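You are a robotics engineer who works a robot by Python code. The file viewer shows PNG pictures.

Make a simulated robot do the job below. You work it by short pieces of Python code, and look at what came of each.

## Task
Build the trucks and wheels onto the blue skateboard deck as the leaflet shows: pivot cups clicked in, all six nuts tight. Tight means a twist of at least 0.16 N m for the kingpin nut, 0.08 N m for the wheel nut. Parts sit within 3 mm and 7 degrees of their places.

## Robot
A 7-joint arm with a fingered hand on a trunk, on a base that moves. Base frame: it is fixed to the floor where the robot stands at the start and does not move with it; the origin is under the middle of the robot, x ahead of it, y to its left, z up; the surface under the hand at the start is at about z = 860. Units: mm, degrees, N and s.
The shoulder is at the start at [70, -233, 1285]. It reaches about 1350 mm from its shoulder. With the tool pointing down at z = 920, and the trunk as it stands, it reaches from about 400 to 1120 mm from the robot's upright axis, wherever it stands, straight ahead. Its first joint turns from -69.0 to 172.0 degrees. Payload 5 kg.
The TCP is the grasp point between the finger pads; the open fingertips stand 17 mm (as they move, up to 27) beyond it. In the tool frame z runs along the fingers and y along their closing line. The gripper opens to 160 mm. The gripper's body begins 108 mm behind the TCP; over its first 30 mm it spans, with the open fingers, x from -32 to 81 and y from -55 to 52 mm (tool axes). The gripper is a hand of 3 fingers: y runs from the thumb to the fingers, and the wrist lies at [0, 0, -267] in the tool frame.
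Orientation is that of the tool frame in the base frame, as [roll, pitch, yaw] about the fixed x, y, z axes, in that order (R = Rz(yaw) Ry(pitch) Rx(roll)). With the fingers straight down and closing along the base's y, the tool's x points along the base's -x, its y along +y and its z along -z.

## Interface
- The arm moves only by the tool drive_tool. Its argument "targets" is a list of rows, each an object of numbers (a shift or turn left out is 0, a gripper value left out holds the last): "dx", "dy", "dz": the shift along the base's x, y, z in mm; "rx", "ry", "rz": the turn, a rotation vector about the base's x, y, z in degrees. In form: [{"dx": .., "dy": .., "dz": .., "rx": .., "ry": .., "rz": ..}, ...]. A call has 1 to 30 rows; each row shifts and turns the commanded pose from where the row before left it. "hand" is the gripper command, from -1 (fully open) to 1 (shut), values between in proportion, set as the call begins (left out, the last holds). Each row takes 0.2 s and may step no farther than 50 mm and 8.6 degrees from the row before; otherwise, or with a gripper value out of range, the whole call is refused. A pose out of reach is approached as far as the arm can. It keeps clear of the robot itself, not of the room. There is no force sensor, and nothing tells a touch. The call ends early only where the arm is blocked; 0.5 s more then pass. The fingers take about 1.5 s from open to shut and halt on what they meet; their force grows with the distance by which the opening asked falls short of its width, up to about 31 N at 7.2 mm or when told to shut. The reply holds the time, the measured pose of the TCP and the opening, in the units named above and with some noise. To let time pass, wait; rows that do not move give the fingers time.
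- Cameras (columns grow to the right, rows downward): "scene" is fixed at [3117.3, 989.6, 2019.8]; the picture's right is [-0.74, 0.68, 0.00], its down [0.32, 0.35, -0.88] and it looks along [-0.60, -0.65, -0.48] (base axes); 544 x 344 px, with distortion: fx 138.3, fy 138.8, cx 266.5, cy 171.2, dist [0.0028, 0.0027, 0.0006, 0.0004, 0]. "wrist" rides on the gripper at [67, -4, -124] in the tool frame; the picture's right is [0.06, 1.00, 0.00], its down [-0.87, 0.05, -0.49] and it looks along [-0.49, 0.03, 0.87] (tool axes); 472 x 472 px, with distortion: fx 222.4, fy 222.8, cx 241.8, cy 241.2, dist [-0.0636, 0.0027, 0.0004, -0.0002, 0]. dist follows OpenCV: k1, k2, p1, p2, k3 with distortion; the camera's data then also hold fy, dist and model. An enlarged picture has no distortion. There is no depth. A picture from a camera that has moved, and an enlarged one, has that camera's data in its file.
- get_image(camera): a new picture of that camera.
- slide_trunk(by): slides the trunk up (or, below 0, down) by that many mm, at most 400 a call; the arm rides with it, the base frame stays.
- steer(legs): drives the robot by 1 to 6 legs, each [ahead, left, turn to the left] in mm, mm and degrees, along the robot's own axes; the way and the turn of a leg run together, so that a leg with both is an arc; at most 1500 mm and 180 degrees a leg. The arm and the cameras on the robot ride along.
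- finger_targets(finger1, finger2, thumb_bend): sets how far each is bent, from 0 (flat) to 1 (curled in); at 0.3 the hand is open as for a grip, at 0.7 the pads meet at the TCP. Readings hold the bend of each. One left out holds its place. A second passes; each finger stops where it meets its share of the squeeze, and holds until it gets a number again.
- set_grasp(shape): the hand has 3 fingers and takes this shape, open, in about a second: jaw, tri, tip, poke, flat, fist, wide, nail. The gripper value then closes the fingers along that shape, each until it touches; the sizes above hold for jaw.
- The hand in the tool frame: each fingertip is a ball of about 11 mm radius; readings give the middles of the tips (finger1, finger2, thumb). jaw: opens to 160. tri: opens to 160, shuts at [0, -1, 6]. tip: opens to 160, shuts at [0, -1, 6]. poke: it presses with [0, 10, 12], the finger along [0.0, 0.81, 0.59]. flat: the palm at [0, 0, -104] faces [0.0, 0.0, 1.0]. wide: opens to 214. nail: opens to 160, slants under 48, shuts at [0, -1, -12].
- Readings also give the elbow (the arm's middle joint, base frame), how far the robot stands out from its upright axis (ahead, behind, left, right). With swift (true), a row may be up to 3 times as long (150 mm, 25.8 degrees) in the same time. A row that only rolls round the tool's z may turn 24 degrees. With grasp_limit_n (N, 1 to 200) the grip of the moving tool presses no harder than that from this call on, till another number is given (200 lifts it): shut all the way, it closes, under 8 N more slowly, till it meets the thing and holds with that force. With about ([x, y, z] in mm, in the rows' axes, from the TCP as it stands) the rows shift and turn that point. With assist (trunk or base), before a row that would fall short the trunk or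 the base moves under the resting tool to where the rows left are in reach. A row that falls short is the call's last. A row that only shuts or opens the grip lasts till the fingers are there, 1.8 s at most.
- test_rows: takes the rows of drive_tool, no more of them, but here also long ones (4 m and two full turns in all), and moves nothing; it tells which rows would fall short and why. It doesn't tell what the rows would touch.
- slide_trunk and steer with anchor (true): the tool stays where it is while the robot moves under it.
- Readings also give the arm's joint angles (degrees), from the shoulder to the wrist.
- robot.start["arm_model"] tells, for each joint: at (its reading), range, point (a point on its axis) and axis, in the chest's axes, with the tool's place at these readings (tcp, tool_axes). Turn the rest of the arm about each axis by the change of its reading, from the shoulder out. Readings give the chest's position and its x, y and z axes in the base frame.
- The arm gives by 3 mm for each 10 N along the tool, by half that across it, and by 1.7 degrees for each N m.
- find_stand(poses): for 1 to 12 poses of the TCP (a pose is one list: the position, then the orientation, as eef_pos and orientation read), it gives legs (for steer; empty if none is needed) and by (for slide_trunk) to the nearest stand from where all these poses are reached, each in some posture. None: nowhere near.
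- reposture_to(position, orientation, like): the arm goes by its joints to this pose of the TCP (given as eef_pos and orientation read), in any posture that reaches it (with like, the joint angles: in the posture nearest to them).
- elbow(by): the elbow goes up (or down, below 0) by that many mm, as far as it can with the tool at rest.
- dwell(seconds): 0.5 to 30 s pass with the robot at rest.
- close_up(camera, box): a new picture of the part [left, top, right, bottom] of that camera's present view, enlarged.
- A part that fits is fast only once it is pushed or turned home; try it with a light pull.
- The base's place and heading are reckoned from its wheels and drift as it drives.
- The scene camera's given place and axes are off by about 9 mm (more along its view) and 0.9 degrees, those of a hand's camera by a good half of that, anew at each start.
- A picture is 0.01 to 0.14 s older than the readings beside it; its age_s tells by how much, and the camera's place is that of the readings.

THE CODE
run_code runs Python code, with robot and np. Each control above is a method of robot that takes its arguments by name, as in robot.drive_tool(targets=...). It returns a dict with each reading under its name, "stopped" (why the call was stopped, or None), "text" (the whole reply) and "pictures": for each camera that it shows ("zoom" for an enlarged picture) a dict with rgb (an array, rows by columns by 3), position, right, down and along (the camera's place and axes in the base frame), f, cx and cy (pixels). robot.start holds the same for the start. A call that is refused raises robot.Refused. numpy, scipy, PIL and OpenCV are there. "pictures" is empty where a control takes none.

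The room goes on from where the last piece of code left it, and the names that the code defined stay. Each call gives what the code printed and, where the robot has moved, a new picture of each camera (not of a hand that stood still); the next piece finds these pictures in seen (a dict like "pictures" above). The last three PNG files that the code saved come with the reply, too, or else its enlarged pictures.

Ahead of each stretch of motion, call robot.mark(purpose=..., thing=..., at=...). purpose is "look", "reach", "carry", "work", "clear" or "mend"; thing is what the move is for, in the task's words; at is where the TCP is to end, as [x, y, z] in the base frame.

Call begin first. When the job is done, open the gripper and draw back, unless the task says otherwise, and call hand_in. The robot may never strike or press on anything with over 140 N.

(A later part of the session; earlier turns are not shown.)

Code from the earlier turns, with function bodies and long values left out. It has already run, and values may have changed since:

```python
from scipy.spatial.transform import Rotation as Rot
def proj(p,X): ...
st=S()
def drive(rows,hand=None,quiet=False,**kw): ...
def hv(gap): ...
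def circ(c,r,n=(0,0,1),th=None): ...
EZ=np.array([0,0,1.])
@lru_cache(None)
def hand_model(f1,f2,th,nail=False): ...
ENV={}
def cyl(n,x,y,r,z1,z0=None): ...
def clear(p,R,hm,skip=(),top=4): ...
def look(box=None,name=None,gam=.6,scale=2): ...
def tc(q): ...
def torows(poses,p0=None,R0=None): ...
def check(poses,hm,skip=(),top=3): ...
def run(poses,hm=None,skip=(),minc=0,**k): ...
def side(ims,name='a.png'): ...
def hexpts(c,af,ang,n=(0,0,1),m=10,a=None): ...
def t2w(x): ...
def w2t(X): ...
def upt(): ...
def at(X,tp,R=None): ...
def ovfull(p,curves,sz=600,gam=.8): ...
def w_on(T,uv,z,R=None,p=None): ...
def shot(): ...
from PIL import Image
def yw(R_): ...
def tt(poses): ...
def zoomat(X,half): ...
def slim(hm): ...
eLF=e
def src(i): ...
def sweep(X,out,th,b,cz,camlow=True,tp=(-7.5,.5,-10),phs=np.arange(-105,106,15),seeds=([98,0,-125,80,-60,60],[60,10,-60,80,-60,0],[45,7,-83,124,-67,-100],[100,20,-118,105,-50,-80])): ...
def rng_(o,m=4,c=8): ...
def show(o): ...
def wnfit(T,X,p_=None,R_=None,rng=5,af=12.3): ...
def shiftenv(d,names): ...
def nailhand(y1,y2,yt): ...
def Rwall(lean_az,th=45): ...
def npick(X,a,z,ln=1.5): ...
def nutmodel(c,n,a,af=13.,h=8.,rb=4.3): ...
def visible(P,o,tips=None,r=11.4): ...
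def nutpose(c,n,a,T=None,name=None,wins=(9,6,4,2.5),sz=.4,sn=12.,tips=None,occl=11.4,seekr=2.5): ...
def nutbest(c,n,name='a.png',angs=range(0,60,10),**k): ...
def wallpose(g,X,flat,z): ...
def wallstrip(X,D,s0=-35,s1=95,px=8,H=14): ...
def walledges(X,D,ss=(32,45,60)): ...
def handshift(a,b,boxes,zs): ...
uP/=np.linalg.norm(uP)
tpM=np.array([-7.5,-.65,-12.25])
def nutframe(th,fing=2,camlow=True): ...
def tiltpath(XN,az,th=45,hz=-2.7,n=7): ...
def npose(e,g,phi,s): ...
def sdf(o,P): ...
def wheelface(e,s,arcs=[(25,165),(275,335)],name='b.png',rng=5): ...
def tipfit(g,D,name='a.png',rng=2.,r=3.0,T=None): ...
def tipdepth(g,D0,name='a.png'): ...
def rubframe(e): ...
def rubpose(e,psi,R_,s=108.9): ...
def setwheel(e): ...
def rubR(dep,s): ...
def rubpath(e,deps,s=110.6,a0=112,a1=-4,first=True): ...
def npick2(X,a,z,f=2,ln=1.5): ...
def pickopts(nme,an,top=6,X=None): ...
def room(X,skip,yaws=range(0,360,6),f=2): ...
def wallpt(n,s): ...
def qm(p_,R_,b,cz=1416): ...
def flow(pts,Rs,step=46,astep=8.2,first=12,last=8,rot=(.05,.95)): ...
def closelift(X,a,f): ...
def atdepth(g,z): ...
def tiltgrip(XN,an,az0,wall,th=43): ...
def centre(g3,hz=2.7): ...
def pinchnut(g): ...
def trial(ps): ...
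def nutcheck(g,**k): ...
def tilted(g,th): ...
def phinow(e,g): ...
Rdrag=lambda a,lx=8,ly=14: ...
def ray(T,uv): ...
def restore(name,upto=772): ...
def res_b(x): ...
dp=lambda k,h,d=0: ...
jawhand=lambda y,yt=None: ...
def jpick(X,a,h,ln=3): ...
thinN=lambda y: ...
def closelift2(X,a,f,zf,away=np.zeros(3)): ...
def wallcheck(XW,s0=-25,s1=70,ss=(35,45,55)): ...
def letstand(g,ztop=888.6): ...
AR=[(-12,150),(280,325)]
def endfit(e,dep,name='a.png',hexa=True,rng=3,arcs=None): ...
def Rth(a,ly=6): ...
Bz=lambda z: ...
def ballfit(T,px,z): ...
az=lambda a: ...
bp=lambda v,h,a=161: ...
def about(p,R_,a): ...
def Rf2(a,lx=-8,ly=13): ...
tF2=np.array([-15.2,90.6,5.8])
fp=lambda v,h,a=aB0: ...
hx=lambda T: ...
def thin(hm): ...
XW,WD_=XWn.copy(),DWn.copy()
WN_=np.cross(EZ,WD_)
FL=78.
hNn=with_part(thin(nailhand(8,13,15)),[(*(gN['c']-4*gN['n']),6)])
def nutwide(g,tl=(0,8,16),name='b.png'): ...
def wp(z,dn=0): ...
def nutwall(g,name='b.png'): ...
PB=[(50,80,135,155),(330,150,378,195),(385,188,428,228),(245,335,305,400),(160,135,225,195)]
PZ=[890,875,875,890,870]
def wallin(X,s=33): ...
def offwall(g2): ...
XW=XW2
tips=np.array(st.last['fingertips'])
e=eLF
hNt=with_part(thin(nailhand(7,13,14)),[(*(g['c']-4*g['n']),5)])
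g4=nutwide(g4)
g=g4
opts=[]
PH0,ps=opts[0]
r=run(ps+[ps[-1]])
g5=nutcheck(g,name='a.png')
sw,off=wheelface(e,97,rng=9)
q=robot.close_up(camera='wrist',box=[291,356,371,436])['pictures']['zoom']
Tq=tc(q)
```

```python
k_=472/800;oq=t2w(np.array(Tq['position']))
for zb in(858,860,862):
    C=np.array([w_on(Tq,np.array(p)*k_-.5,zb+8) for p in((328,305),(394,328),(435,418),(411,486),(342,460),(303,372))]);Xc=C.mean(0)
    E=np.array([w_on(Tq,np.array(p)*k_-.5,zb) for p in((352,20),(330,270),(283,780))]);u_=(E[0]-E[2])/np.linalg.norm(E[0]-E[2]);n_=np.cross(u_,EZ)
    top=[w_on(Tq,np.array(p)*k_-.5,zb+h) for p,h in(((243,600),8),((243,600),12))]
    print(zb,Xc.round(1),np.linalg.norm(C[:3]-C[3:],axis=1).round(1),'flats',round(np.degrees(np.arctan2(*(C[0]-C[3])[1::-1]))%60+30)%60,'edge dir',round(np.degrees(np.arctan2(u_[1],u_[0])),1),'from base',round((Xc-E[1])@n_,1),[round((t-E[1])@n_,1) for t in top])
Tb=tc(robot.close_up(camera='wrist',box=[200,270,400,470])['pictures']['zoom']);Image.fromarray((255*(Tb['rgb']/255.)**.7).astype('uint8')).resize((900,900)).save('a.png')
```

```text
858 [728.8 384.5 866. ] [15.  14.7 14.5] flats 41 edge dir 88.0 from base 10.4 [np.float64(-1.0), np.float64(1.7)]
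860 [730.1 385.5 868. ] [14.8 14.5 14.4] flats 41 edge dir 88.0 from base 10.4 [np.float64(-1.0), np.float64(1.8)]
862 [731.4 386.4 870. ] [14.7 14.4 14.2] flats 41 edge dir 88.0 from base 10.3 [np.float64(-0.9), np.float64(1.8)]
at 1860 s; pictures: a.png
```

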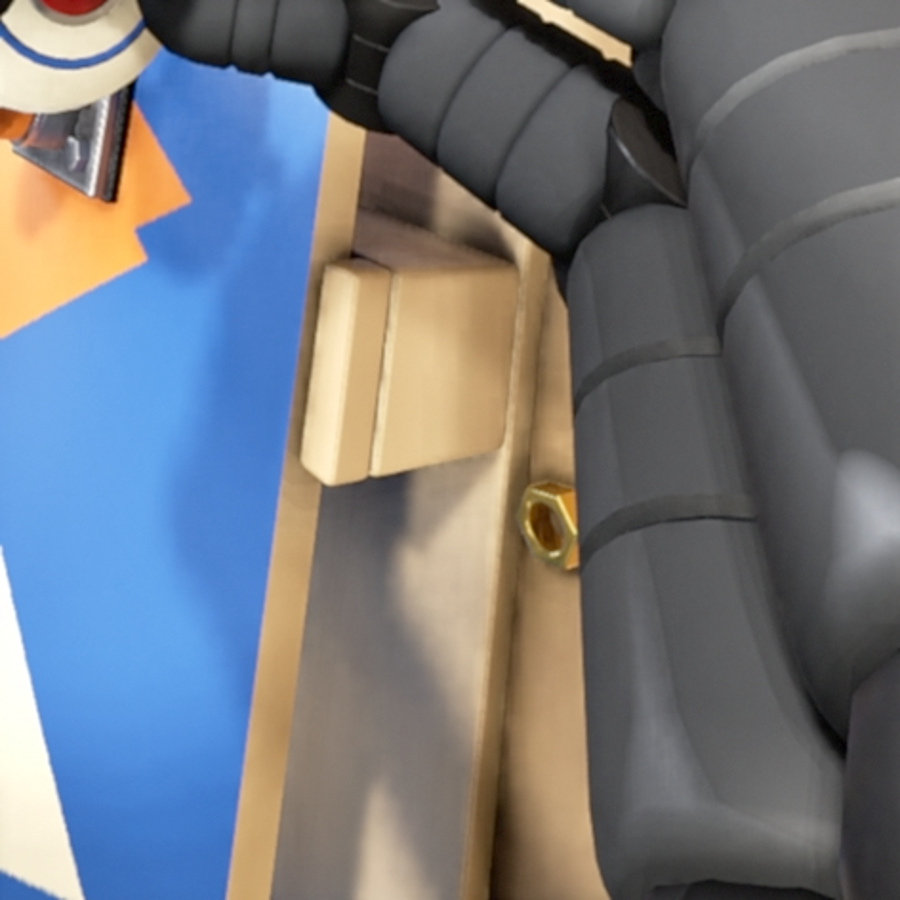

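```python
XB=np.array([729.5,385.,867.]);cyl('wnutB',XB[0],XB[1],7,859,867);ENV['brackL']=('box',np.array([711.,418,900]),ENV['deck'][2],np.array([8.,19,40]))
ENV['cradle']=('box',np.array([662.,273,863.]),Rot.from_euler('z',-2.5,degrees=True).as_matrix(),np.array([53.,195,5.]));ENV['deck']=('box',np.array([604.7,274,930.]),Rot.from_euler('z',-3,degrees=True).as_matrix(),ENV['deck'][3])
hJO=thin(slim(hand_model((91,6),(91,6),(92,5))));hJ90=jawhand(56);aB0=160;Rf3=lambda a:Rf2(a,5,2)
print([(a,clear(at(XB+[0,0,9.6],tF2,Rf3(a)),Rf3(a),hJO,['wnutB'],3),clear(at(XB+35*az(11)+[0,0,9.6],tF2,Rf3(a)),Rf3(a),hJO,['wnutB','bench'],1)) for a in(152,160,168)])
RB=Rf3(aB0);Ph=at(XB+12*az(aB0+90)+[7,0,30],tF2,RB)
ps=flow([st.p+[16,-6,6],[785,470,965],Ph+[4,0,16],Ph],[RB],step=20,astep=8,first=8,last=5,rot=(0,.75))
k=min(k for k in range(1,12) if check(ps[k:],hJO,[],1)[0][0]>6);print(len(ps),k,check(ps[:k+1],thinN(8),[],2),check(ps[k:],hJO,[],2),tt(ps)[:100])
```

```text
[(152, [(1.5, 'bench', 'f12'), (2.2, 'cradle', 'f22'), (6.4, 'brackL', 'f21')], [(4.9, 'easel', 'th2')]), (160, [(1.5, 'bench', 'f12'), (2.2, 'cradle', 'f22'), (5.3, 'brackL', 'f21')], [(25.0, 'easel', 'th2')]), (168, [(1.5, 'bench', 'f12'), (2.3, 'cradle', 'f22'), (4.2, 'brackL', 'f21')], [(34.0, 'cradle', 'f22')])]
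16 1 [(11.9, 'haxleL', 'nail', 0), (21.0, 'easel', 'wrist', 0)] [(11.3, 'deck', 'f21', 14), (13.2, 'brackL', 'f21', 14)] every row is in reach
fingertips at the last pose, as now bent (base frame): [[796.0, 444.0, 917.0],
at 1862 s; pictures: scene, wrist
```

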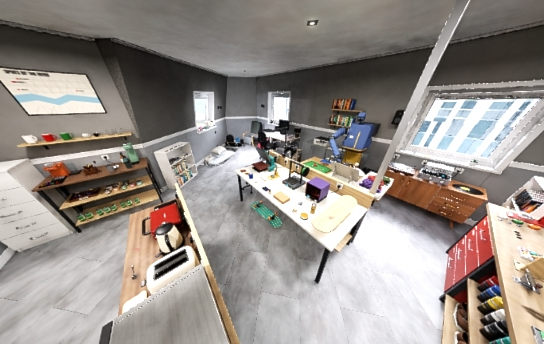

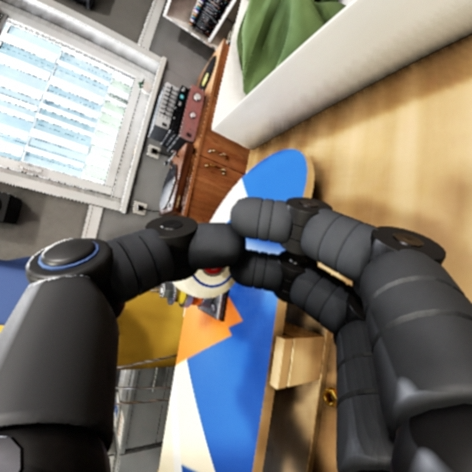

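```python
robot.mark(purpose='mend',thing='wheel nut',at=list(map(float,at(XB+[0,0,9.6],tF2,RB))))
c=check(ps[3:],hJ90,[],2);print(c);assert c[0][0]>8
drive(torows(ps[:3]),quiet=True);r=run(ps[3:]+[ps[-1]],hand=-1);print(r['fingertips'],r['elbow'])
T=zoomat(XB,50);W,an,g_1=wnfit(T,XB,rng=7,af=12.8);print(W,an,g_1['sc']);i0=ovfull(T,g_1['curves'],600,.6)
gB=nutbest(w2t(W),upt(),seekr=2)
for i in range(3): gB=nutpose(gB['c'],upt(),gB['a'],T=gB['T'],sz=3,seekr=0,wins=(7,4,2.5),sn=.3)
print('by size',t2w(gB['c']),gB['sc'],gB['res']);T2=zoomat(t2w(tF2),70);a_=shot()
side([i0,ovfull(T2,[proj(T2,circ(tF2,10.2,(tF2-T2['position'])/np.linalg.norm(tF2-T2['position'])))],600,.45),Image.fromarray(a_['T']['rgb']).resize((600,600))],'a.png')
```

```text
[(12.0, 'brackL', 'f21', 12), (15.6, 'deck', 'f21', 12)]
t 1868.3 cmd [778.14 453.24 904.6 ] meas-cmd [3.53 2.62 3.77] rot [-0.4   0.31 -0.44] gap 159.9 q [94, -5, -118, 69, -62, 18, -83] 
[[14.2, 89.8, 6.4], [-15.1, 91.3, 5.8], [0.3, -92.2, 5.3]] [603.3, 91.3, 1438.7]
[728.28 383.66 867.  ] 41.2256186182234 53
nut [-19.96  83.98  36.92] [-0.09 -0.03 -1.  ] world axis [-0.   -0.01  1.  ] fit 119 / 130 0.23
by size [727.9  383.45 866.48] 119 0.2331349925337861
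at 1868 s; pictures: scene, wrist, a.png
```

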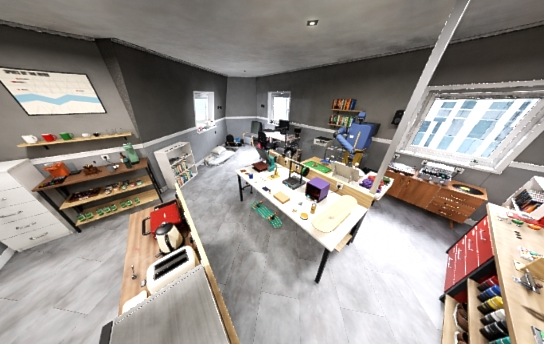

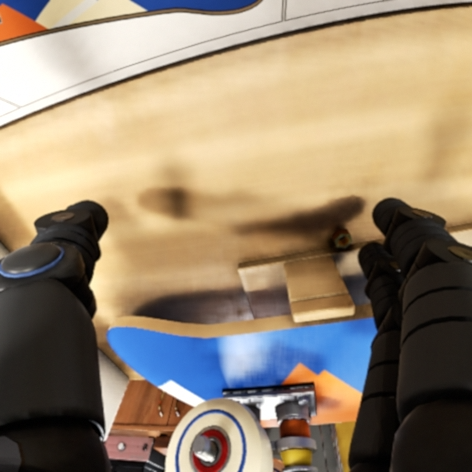

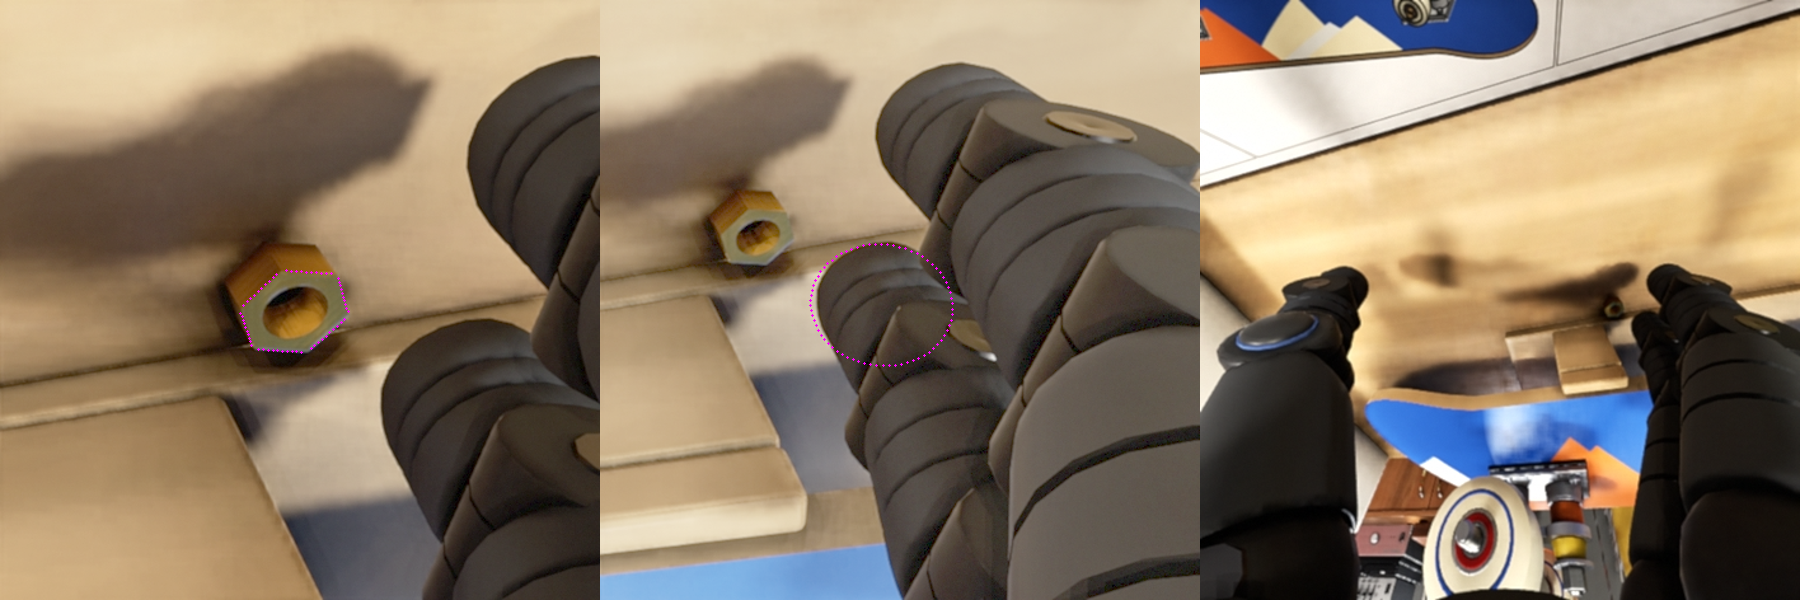

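```python
def mavg(n=10):
    M=[]
    for i in range(n): look();M.append(st.m-st.p)
    return np.mean(M,0),np.std(M,0)
oB=t2w(np.array(gB['T']['position']));WB=t2w(gB['c']);XB=Bz(864.8);tF2=np.array([-15.2,91.3,5.8]);print(XB)
fp=lambda v,h:(at(XB+v+[0,0,9.3+h],tF2,RB),RB)
run([fp(6*az(250)+[4,0,0],14),fp(np.array([1.,0,0]),7),fp(np.zeros(3),3.5),fp(np.zeros(3),2.2),fp(np.zeros(3),2.2)]);m0,s0=mavg();print(m0.round(2),s0.round(2))
hx=lambda T:[proj(T,hexpts(w2t(XB+[0,0,z]),13,41,upt(),a=st.R.inv().apply([1.,0,0]))[0]) for z in(-8,0)];T=zoomat(XB,44);i0=ovfull(T,hx(T),600,.5)
for h in(0,-1.2,-2.4,-3.5):
    drive(torows([fp(np.zeros(3),h)]*2),quiet=True);m1,_=mavg();print(h,(m1-m0).round(2),st.last['fingertips'][1])
    if m1[2]-m0[2]>.9: break
hB=h;T=zoomat(XB,44);side([i0,ovfull(T,hx(T),600,.5)],'a.png')
```

```text
[726.61 382.94 864.8 ]
t 1869.3 cmd [772.59 463.11 883.92] meas-cmd [3.73 2.1  4.03] rot [-0.39  0.45 -0.31] gap 159.9 q [92, -6, -118, 68, -62, 17, -83] 
[3.73 2.1  4.03] [0. 0. 0.]
0 [1.03 1.5  0.82] [-15.1, 91.3, 5.8]
-1.2 [ 1.66  0.22 -0.12] [-15.1, 91.3, 5.8]
-2.4 [0.25 0.39 0.11] [-15.1, 91.3, 5.8]
-3.5 [1.84 1.17 1.27] [-15.1, 91.3, 5.8]
at 1872 s; pictures: scene, wrist, a.png
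```

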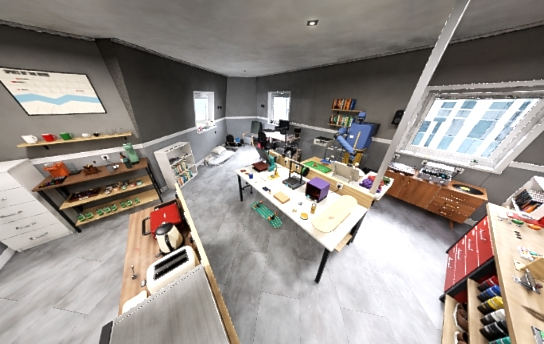

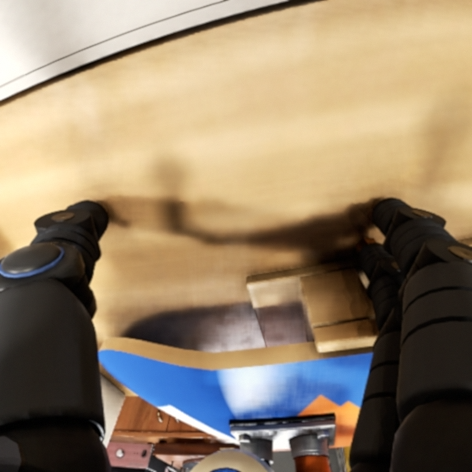

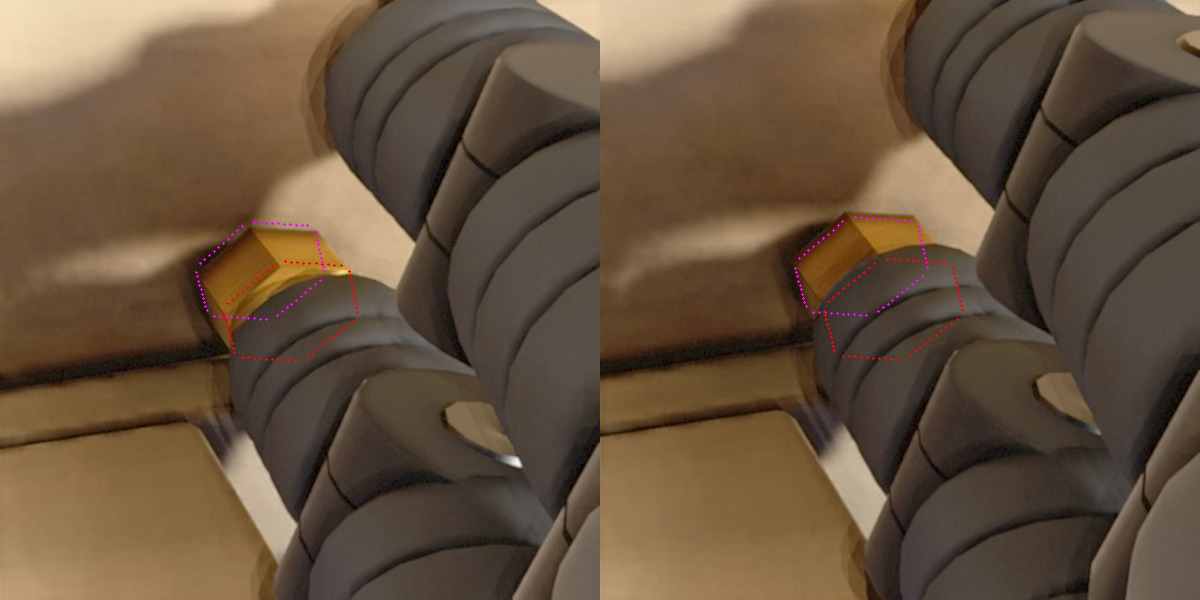

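```python
XB=Bz(862.8)+[-.3,0,0];u_=az(8);robot.mark(purpose='mend',thing='wheel nut',at=list(map(float,fp(36*u_,-1.7)[0])))
run([fp(1.6*u_,.6),fp(-.2*u_,1),fp(-.2*u_,-.4),fp(-.2*u_,-1.7),fp(-.2*u_,-1.7)]);T=zoomat(XB,44);i0=ovfull(T,hx(T),600,.5)
run([fp(k*u_,-1.7) for k in(1.2,3.5,6,8,8)]);print(st.last['fingertips'][1]);T=zoomat(XB+8*u_,44);side([i0,ovfull(T,hx(T),600,.5)],'a.png')
```

```text
t 1873.1 cmd [770.55 462.48 878.02] meas-cmd [3.73 2.06 5.35] rot [-1.12  0.65 -0.25] gap 160.0 q [92, -6, -119, 67, -62, 17, -83] 
t 1875.0 cmd [778.67 463.62 878.02] meas-cmd [3.6  2.29 4.8 ] rot [-0.91  0.7  -0.44] gap 160.0 q [92, -7, -119, 66, -62, 18, -84] 
[-15.1, 91.8, 6.5]
at 1875 s; pictures: scene, wrist, a.png
```

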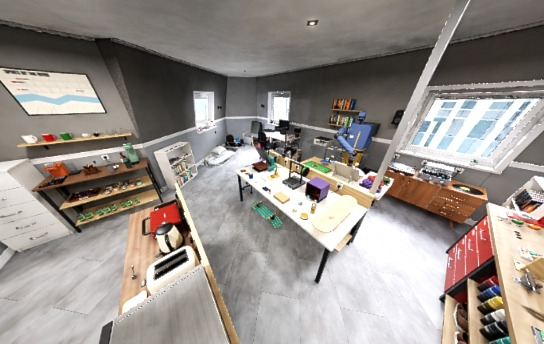

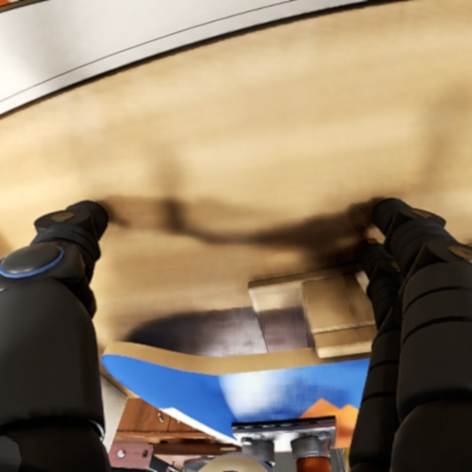

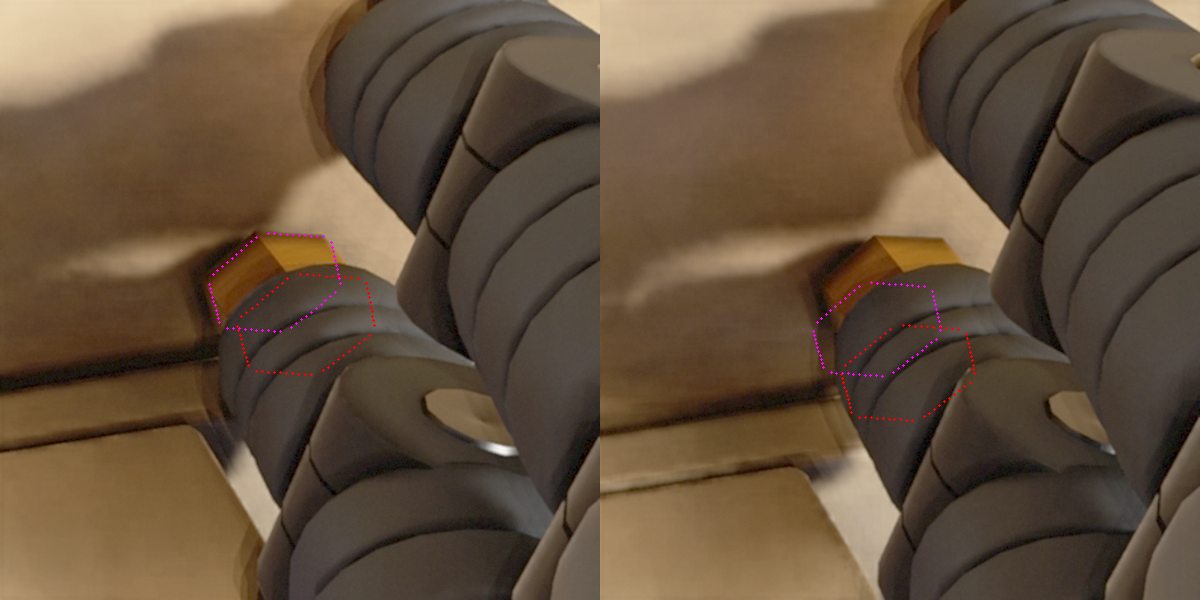

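```python
run([fp(k*u_,-1.7) for k in(10.5,15,21,27,32,35,36)]);XB=XB+35.6*u_;cyl('wnutB',XB[0],XB[1],6.6,855,863)
aB=158;P1=npick2(XB,aB,898,2);robot.mark(purpose='mend',thing='wheel nut',at=list(map(float,npick2(XB,aB,856.7,2)[0])))
drive([dict(dz=3),dict(dz=9),dict(dz=14,dy=-4)],quiet=True)
ps=flow([(st.p+P1[0])/2+[0,0,6],P1[0]],[P1[1]],step=13,first=9,last=6);print(len(ps),check(ps[:3],hJO,['bench'],2),check(ps[2:],hJ90,['bench'],2),clear(*npick2(XB,aB,862,2),thinN(18),['bench','wnutB'],2))
r=run(ps+[npick2(XB,aB,z,2) for z in(896,894,892,890)],hand=hv(14));print(r['fingertips'])
if r['fingertips'][2][1]<-21: r=run([npick2(XB,aB,z,2) for z in(887,884,881)]);print(r['fingertips'])
assert r['fingertips'][2][1]>-21
r=run([npick2(XB,aB,z,2) for z in(875,869,866,866)])
T=zoomat(XB,40);W,an,g_1=wnfit(T,XB,rng=5,af=12.8);print(W,an,g_1['sc'],W-XB)
gB=nutbest(w2t(W),upt(),seekr=2)
for i in range(3): gB=nutpose(gB['c'],upt(),gB['a'],T=gB['T'],sz=3,seekr=0,wins=(7,4,2.5),sn=.3)
print('by size',t2w(gB['c']),gB['sc'],gB['res']);ovfull(T,g_1['curves'],600,.6).save('a.png')
```

```text
t 1877.0 cmd [806.4  467.52 878.02] meas-cmd [2.49 0.81 4.72] rot [-1.29  0.91 -0.59] gap 159.9 q [91, -9, -120, 59, -63, 21, -87] 
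8 [(24.1, 'deck', 'f21', 2), (30.6, 'cradle', 'f22', 2)] [(4.0, 'deck', 'f21', 5), (16.7, 'cradle', 'f22', 5)] [(2.9, 'deck', 'f20'), (10.6, 'cradle', 'f21')]
t 1881.0 cmd [766.84 384.16 888.31] meas-cmd [3.77 2.83 2.98] rot [-0.37  0.42 -0.67] gap 16.3 q [94, -1, -120, 77, -64, 11, -78] 
[[14.4, 17.6, -11.5], [-15.0, 16.7, -11.0], [-0.5, -20.8, -12.8]]
t 1882.2 cmd [766.84 384.16 864.31] meas-cmd [4.38 1.63 3.14] rot [-0.3   0.36 -0.61] gap 14.1 q [93, -1, -120, 76, -63, 10, -79] 
[759.5  391.05 862.8 ] 42.028561321818486 25 [-0.52  3.76  0.  ]
nut [-6.84 -4.   -2.96] [ 0.01  0.04 -1.  ] world axis [ 0.01 -0.01  1.  ] fit 91 / 122 0.41
by size [762.07 390.56 867.23] 87 0.6080520427783145
at 1882 s; pictures: scene, wrist, a.png
```

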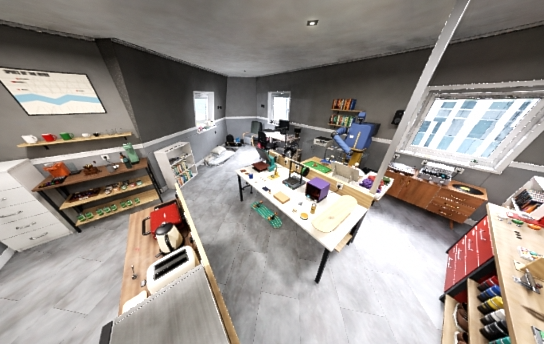

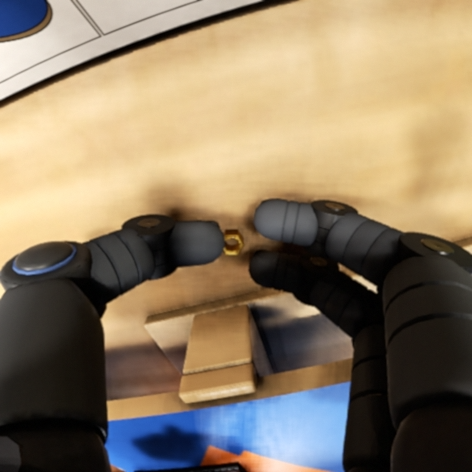

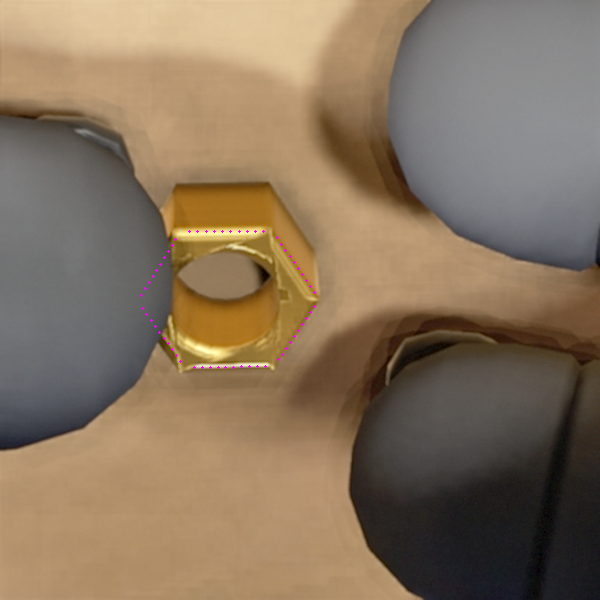

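```python
def sizefit(c,a=None,name=None):
    h=nutbest(c,upt(),seekr=2) if a is None else nutpose(c,upt(),a,seekr=2,sn=.3,sz=1.)
    for i in range(3): h=nutpose(h['c'],upt(),h['a'],T=h['T'],sz=3,seekr=0,wins=(7,4,2.5),sn=.3,name=name if i==2 else None)
    print('by size: tool',h['c'].round(2),'world',t2w(h['c']).round(1),h['sc'],round(h['res'],2));return h
XB=np.array([760.6,390.8,864.7]);run([npick2(XB,aB,z,2) for z in(866.5,866,864,863,863)]);h=sizefit(w2t(XB+[1,0,2]))
tgt=np.array([-6.6,-.4,-10.2]);d=st.R.apply(h['c']-tgt);print(d);assert np.linalg.norm(d[:2])<3 and -9<d[2]<0
p0=st.p.copy();run([(p0+d*[1,1,u],st.R) for u in(.3,.8,1,1)]);h=sizefit(tgt,h['a'],name='a.png');print(st.last['fingertips'])
d=st.R.apply(h['c']-tgt);print(d)
if np.linalg.norm(d)<1.3:
    drive([dict(dz=0)],hand=1,grasp_limit_n=6,quiet=True);drive([dict(dz=0)]*3,quiet=True);look();print(st.last['fingertips'],st.m-st.p)
    robot.mark(purpose='carry',thing='wheel nut',at=list(map(float,XW)))
    drive([dict(dz=5),dict(dz=9,dx=4),dict(dz=12,dx=8,dy=-4)],quiet=True);look();print(st.last['fingertips'])
    gN=nutbest(np.array([-6.6,-.4,-10]),np.array([0,0,-1.]),name='b.png')
```

```text
t 1883.2 cmd [767.42 387.67 861.31] meas-cmd [4.2  1.56 2.62] rot [-0.38  0.37 -0.63] gap 14.1 q [92, -2, -120, 75, -63, 10, -79] 
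nut [-6.21 -0.09 -6.61] [ 0.01  0.03 -1.  ] world axis [ 0.01 -0.01  1.  ] fit 114 / 144 0.38
by size: tool [-6.19 -0.09 -6.65] world [761.8 390.2 868. ] 117 0.42
[ 0.23 -0.53 -3.54]
t 1884.1 cmd [767.66 387.14 857.77] meas-cmd [3.49 1.53 2.86] rot [-0.33  0.44 -0.57] gap 14.1 q [92, -2, -120, 75, -63, 10, -79] 
by size: tool [ -6.12  -0.15 -10.44] world [762.1 389.8 868.2] 118 0.4
[[14.4, 17.6, -11.5], [-15.0, 16.7, -11.0], [0.4, -19.0, -12.8]]
[ 0.35 -0.41  0.25]
[[14.7, 8.2, -13.2], [-15.1, 14.8, -10.7], [0.6, -14.0, -12.7]] [3.24 1.82 3.05]
[[14.7, 8.2, -13.2], [-15.1, 14.4, -10.1], [0.6, -13.8, -13.0]]
nut [ -5.84   0.14 -11.69] [ 0.03  0.02 -1.  ] world axis [ 0.03 -0.01  1.  ] fit 61 / 92 0.71
at 1887 s; pictures: scene, wrist, a.png, b.png
```

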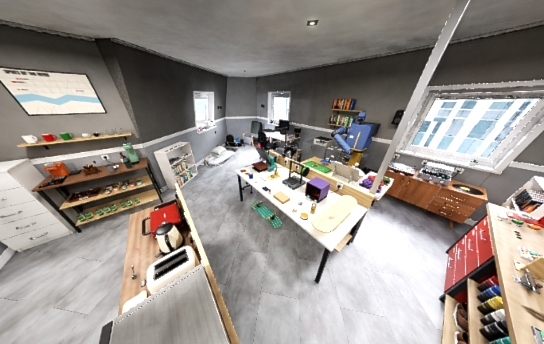

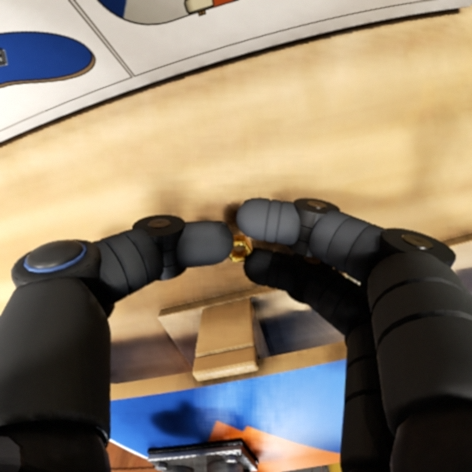

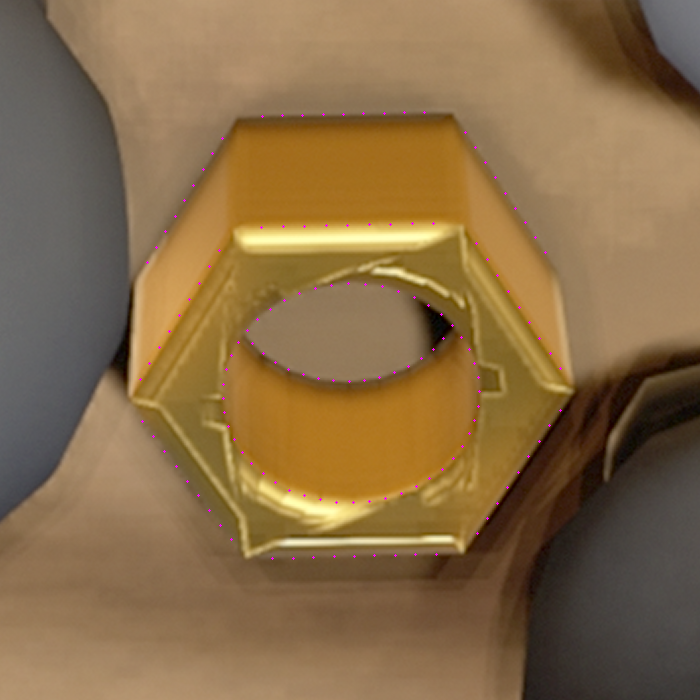

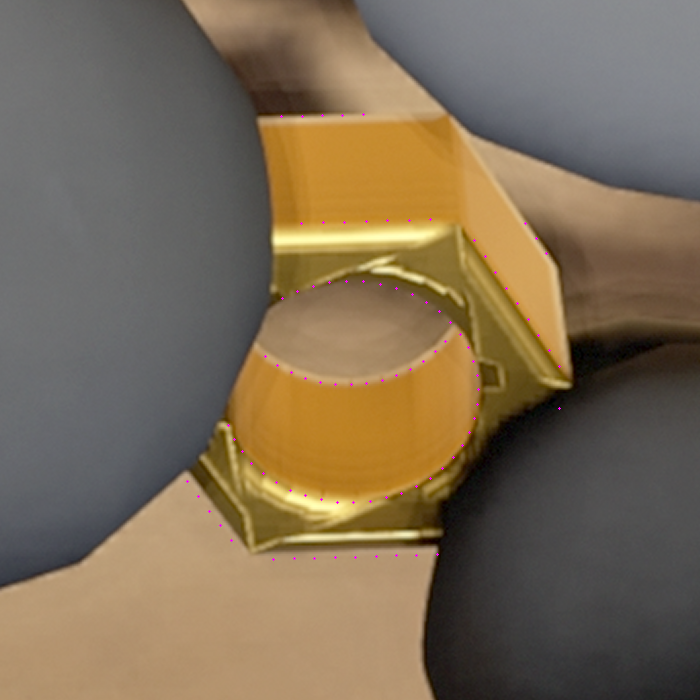

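```python
del ENV['wnutB'];gN=atdepth(gN,-10.3);gN=nutpose(gN['c'],np.array([0,.03,-1.]),gN['a'],seekr=1,sn=4,sz=.1);print(gN['c'],gN['n'],gN['sc']);cb=gN['c']-8*gN['n'];XW2=XW.copy();dn=0.
R_s=st.R;st.R=Rot.from_euler('z',34,degrees=True)*R_s
try: RW=wallpose(gN,XW,FL,0)[1]
finally: st.R=R_s
def wp(z,dn=0): return (at(XW2+(.7+dn)*WN_+[0,0,z],cb,RW),RW)
P1=wp(4.6);print(yw(RW));ps=flow([[795,330,905],[815,235,905],P1[0]+[-1,1,5],P1[0]],[RW],step=36,first=12,last=3,rot=(.2,.85))
run(ps+[ps[-1]],hNn,['floor','bench','wallL'],minc=6);g2=nutwall(gN)
for i in range(4):
    o_=offwall(g2)
    if abs(o_)<.4 and i>0: break
    assert abs(o_)<4
    dn-=.75*o_;drive(torows([wp(3.4,dn)]*2),quiet=True);look();g2=nutwall(gN)
a_=shot();c0=g2['c'].copy();n0=g2['n'].copy()
for z in(2.6,1.9,1.2,.5):
    drive(torows([wp(z,dn)]*2),quiet=True);look();b_=shot();hs=handshift(a_,b_,PB,PZ);lag=hs[2]-(b_['p']-a_['p'])[2];print(z,hs,round(lag,2),end=' ');g2=nutwall(gN);o_=offwall(g2)
    if lag>.55 or lag<-1.2 or np.linalg.norm(g2['c']-c0)>.3: break
wallcheck(XW2,ss=(35,))
```

```text
[ -6.68   0.27 -10.25] [ 0.03  0.01 -1.  ] 60
192.56419250021864
clear [(17.9, 'easel', 'cam', 8), (19.3, 'deck', 'f20', 0), (24.1, 'wallN', 'nail', 6)] 10
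t 1889.1 cmd [836.91 210.15 881.64] meas-cmd [3.56 2.26 1.94] rot [-0.43  0.41 -0.68] gap 2.1 q [98, 11, -128, 80, -56, 12, -121] 
[ -6.66   0.22 -10.21] [-0.02 -0.03  1.  ] 71 underside [0.17 1.   4.57] [3.6 2.3 1.9]
inner edge -1.8 nut off the middle 0.41
[ -6.66   0.25 -10.25] [-0.02 -0.03  1.  ] 74 underside [0.16 0.65 3.4 ] [3.9 2.1 2.7]
inner edge -1.45 nut off the middle -0.28
2.6 [ 0.31  0.1  -0.09] 0.71 [ -6.66   0.25 -10.24] [-0.02 -0.03  1.  ] 75 underside [0.16 0.65 2.6 ] [4.  1.7 1.6]
inner edge -1.45 nut off the middle -0.29
camera along, across, up 55.85095175296512 28.786621360706356 118.20604409397276
35 [(3.08, 0.024), (2.0, 0.024), (0.92, 0.013), (-0.75, 0.037), (-1.42, 0.086), (-2.42, 0.008), (-3.0, 0.01), (-6.33, 0.013), (-6.75, 0.012)]
at 1890 s; pictures: scene, wrist, b.png, a.png
```

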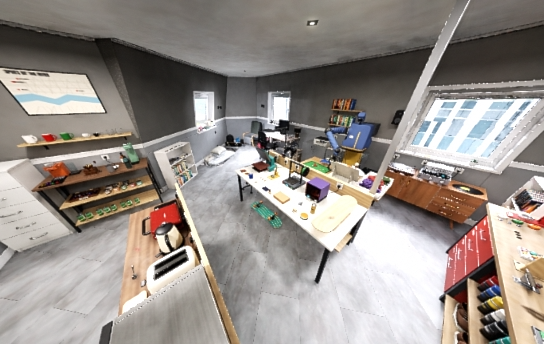

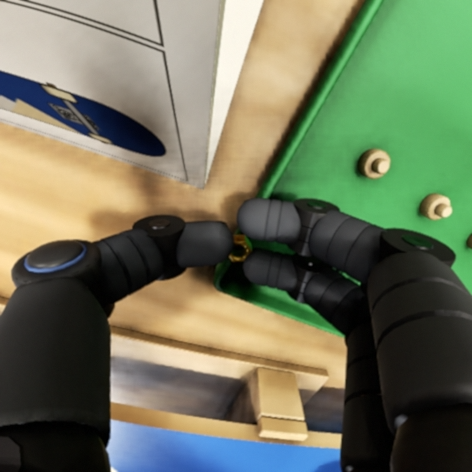

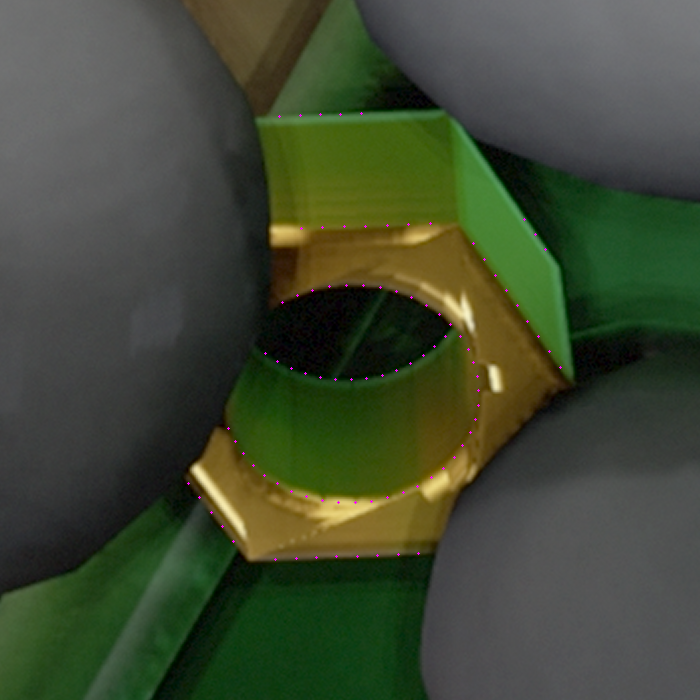

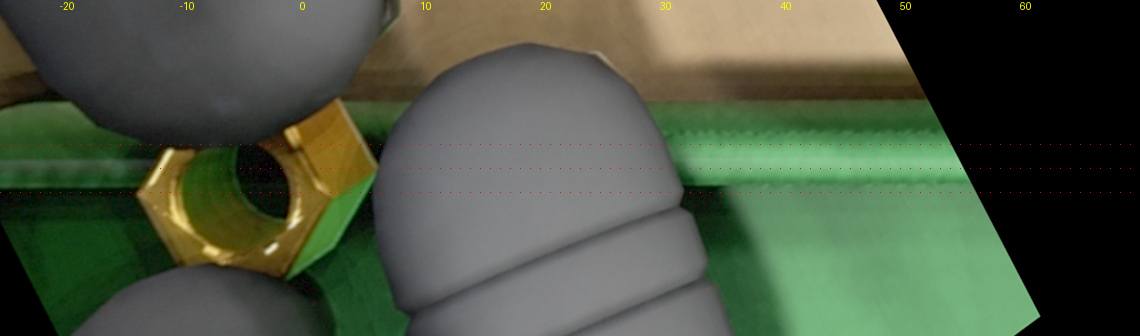

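```python
drive(torows([wp(2.2,dn)]),quiet=True);XN,anN=letstand(g2,889.6);g3=tiltgrip(XN,anN,FL+90,'wallL')
if g3['sc']>55:
    g3,du,dw=centre(g3,2.6)
```

```text
[[14.7, 22.3, -11.9], [-14.6, 21.5, -10.6], [-0.1, -23.2, -12.5]] 1892.5
[-6.24  0.21 -8.95] [ 0.01 -0.    1.  ] 126 145 underside - wall [0.34 0.63 2.21] 18.003960535799052
lean 168.00396053579905
clear [(5.3, 'wnut', 'f22', 7), (6.2, 'bench', 'th1', 7), (9.0, 'floor', 'nail', 7)] 9
t 1894.6 cmd [844.39 207.67 882.44] meas-cmd [4.87 2.77 1.47] rot [ 0.16  0.01 -0.79] gap 22.9 q [93, 9, -127, 96, -66, -42, -103] 
nut [ -7.22  -0.69 -15.02] [ 0.58  0.36 -0.73] world axis [-0.    0.01  1.  ] fit 122 / 138 0.34
top - tips middle [-1.7   0.39  2.17]
by size [-1.6   0.7   2.16] 116 0.35
[[15.0, 17.8, -12.2], [-14.7, 18.4, -11.6], [0.0, -19.1, -14.0]] 1895.8
109 top - tips middle: along the pinch -0.41 across -1.09 up 2.78
at 1896 s; pictures: scene, wrist, b.png, a.png
```

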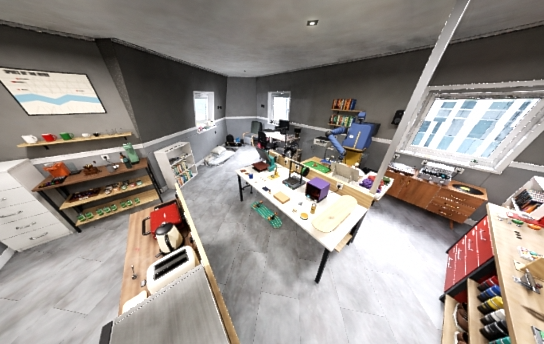

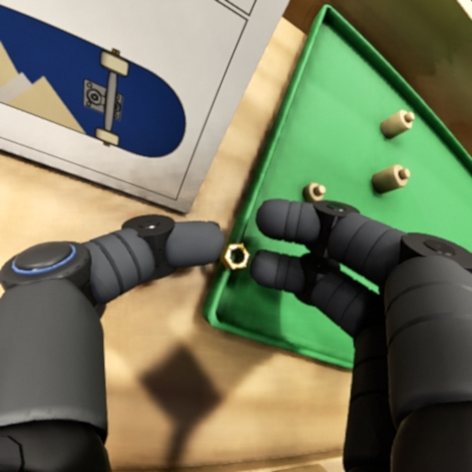

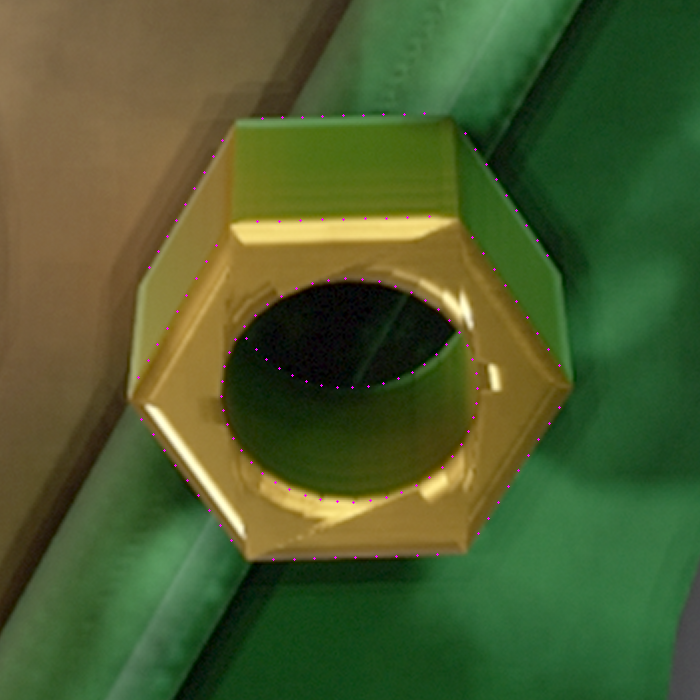

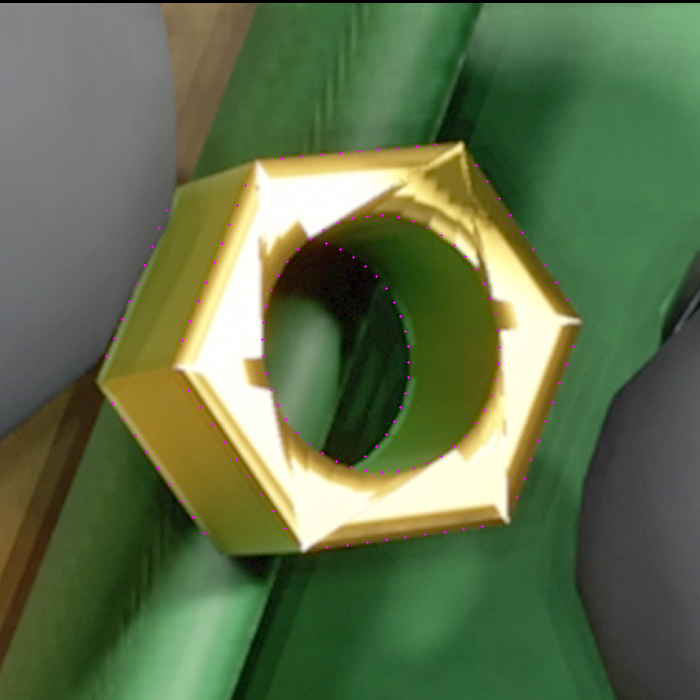

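```python
u=st.R.apply(uP);d=.7*dw*np.cross(EZ,u)+.7*du*u;d[2]=0;drive(torows([(st.p+d,st.R)]*2),quiet=True);look();g=dict(g3);g['c']=g3['c']-st.R.inv().apply(d)
g=nutpose(g['c'],g['n'],g['a'],seekr=2,sz=.2);o_=t2w(g['c'])-t2w(tpM);print(g['sc'],round(o_@u,2),round(o_@np.cross(EZ,u),2),round(o_[2],2));assert abs(o_@u)<.9 and o_[2]>1.9
g4=pinchnut(g);g4=nutwide(g4);tips=np.array(st.last['fingertips']);print(g4['c'],g4['n'],st.R.apply(g4['n'])@np.c_[WD_,WN_,EZ],g4['sc'],g4['N']);print('tips above the inner face',((tips-g4['c']+8*g4['n'])@g4['n']).round(1))
```

```text
114 -0.08 -0.61 3.0
[[14.7, 8.5, -12.5], [-15.1, 14.1, -11.8], [0.0, -14.2, -14.1]] 1898.2
93 105 [ -6.17   0.44 -15.11] top - tips middle [-0.75  0.01  3.25] [-0.01 -0.07  1.  ]
[ -6.12   0.44 -15.19] [ 0.55  0.43 -0.72] [ 0.   -0.07  1.  ] 94 105
tips above the inner face [20.9  6.6  4.3]
at 1898 s; pictures: scene, wrist, b.png
```

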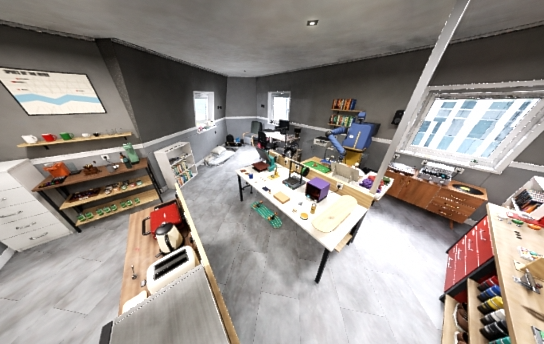

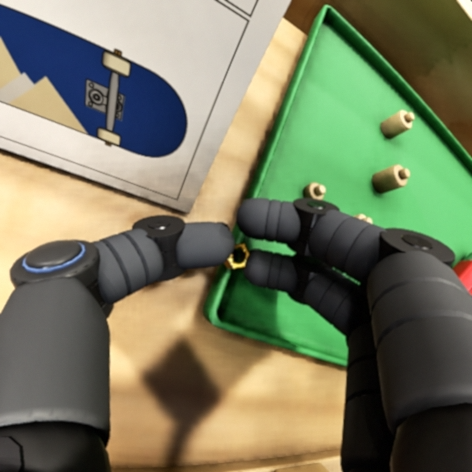

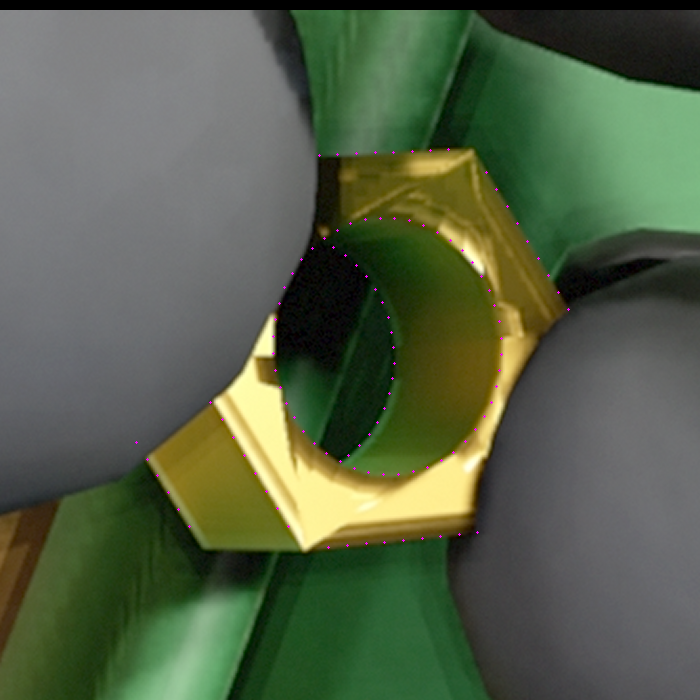

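```python
ENV.pop('wnut',None);g=g4;e=eLF;robot.mark(purpose='carry',thing='wheel nut',at=list(map(float,npose(e,g,-55,102)[0])))
PH0=-56;P1=npose(e,g,PH0,124);ps=flow([st.p+[0,-1,14],[818,220,945],[765,380,1000],P1[0]+[8,-24,4],P1[0]],[P1[1]],step=36,rot=(.28,.95),first=7,last=5)
r=run(ps+[ps[-1]],hNt,['wallL','floor','bench'],minc=7);print(r['elbow'],r['fingertips'])
g5=nutcheck(g,name='a.png');assert g5['sc']>50;sw,off=wheelface(e,97,rng=6)
if abs(sw-97)<2.5 and np.linalg.norm(off)<3:
    g=g5;e.A=e.A+e.out*(sw-97)*.7+off+[0,0,.5]
    run([npose(e,g,PH0,s) for s in(120,116,113.8,113.2,113.2)]);g6=nutcheck(g);off2=tipfit(g6,1.7,rng=2.2);sw,off=wheelface(e,97,arcs=AR)
```

```text
clear [(6.4, 'haxleL', 'th2', 18), (15.7, 'wheelLF', 'th2', 18), (17.0, 'easel', 'wrist', 17)] 20
Traceback (most recent call last):
  File "code849", line 3, in <module>
    r=run(ps+[ps[-1]],hNt,['wallL','floor','bench'],minc=7);print(r['elbow'],r['fingertips'])
  File "code42", line 36, in run
    if c[0][0]<minc: raise Exception('too close')
                     ^^^^^^^^^^^^^^^^^^^^^^^^^^^^
Exception: too close
at 1898 s; pictures: none, as the robot has not moved
```

```python
r=run(ps+[ps[-1]],hNt,['wallL','floor','bench'],minc=6);print(r['elbow'],r['fingertips'])
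g5=nutcheck(g,name='a.png');assert g5['sc']>50;sw,off=wheelface(e,97,rng=6)
if abs(sw-97)<2.5 and np.linalg.norm(off)<3:
    g=g5;e.A=e.A+e.out*(sw-97)*.7+off+[0,0,.5]
    run([npose(e,g,PH0,s) for s in(120,116,113.8,113.2,113.2)]);g6=nutcheck(g);off2=tipfit(g6,1.7,rng=2.2);sw,off=wheelface(e,97,arcs=AR)
```

```text
clear [(6.4, 'haxleL', 'th2', 18), (15.7, 'wheelLF', 'th2', 18), (17.0, 'easel', 'wrist', 17)] 20
t 1902.8 cmd [738.68 497.63 984.38] meas-cmd [4.09 1.66 3.25] rot [-1.01 -0.06 -0.05] gap 2.6 q [86, 1, -120, 55, -27, 77, -154] 
[610.1, 33.0, 1354.5] [[15.0, 7.0, -12.9], [-16.0, 13.0, -10.9], [0.0, -13.9, -13.1]]
nut in hand [ -6.31   0.02 -14.03] 71 moved [-0.19 -0.42  1.16] 0.9
wheel face s 96.1 off axis [ 0.02  0.51 -0.75] 0.18
t 1904.0 cmd [728.41 497.9  984.06] meas-cmd [3.24 2.22 3.88] rot [-0.74 -0.06 -0.18] gap 2.6 q [86, 2, -119, 57, -28, 75, -153] 
nut in hand [ -6.33   0.05 -14.  ] 77 moved [-0.02  0.03  0.03] 0.2
tip off the nut axis [-0.04 -1.22 -1.19] per mm deeper [ 0.    0.04 -0.46] 0.319
wheel face s 97.0 off axis [-0.01 -0.55 -0.4 ] 0.22
at 1904 s; pictures: scene, wrist, a.png, b.png
```

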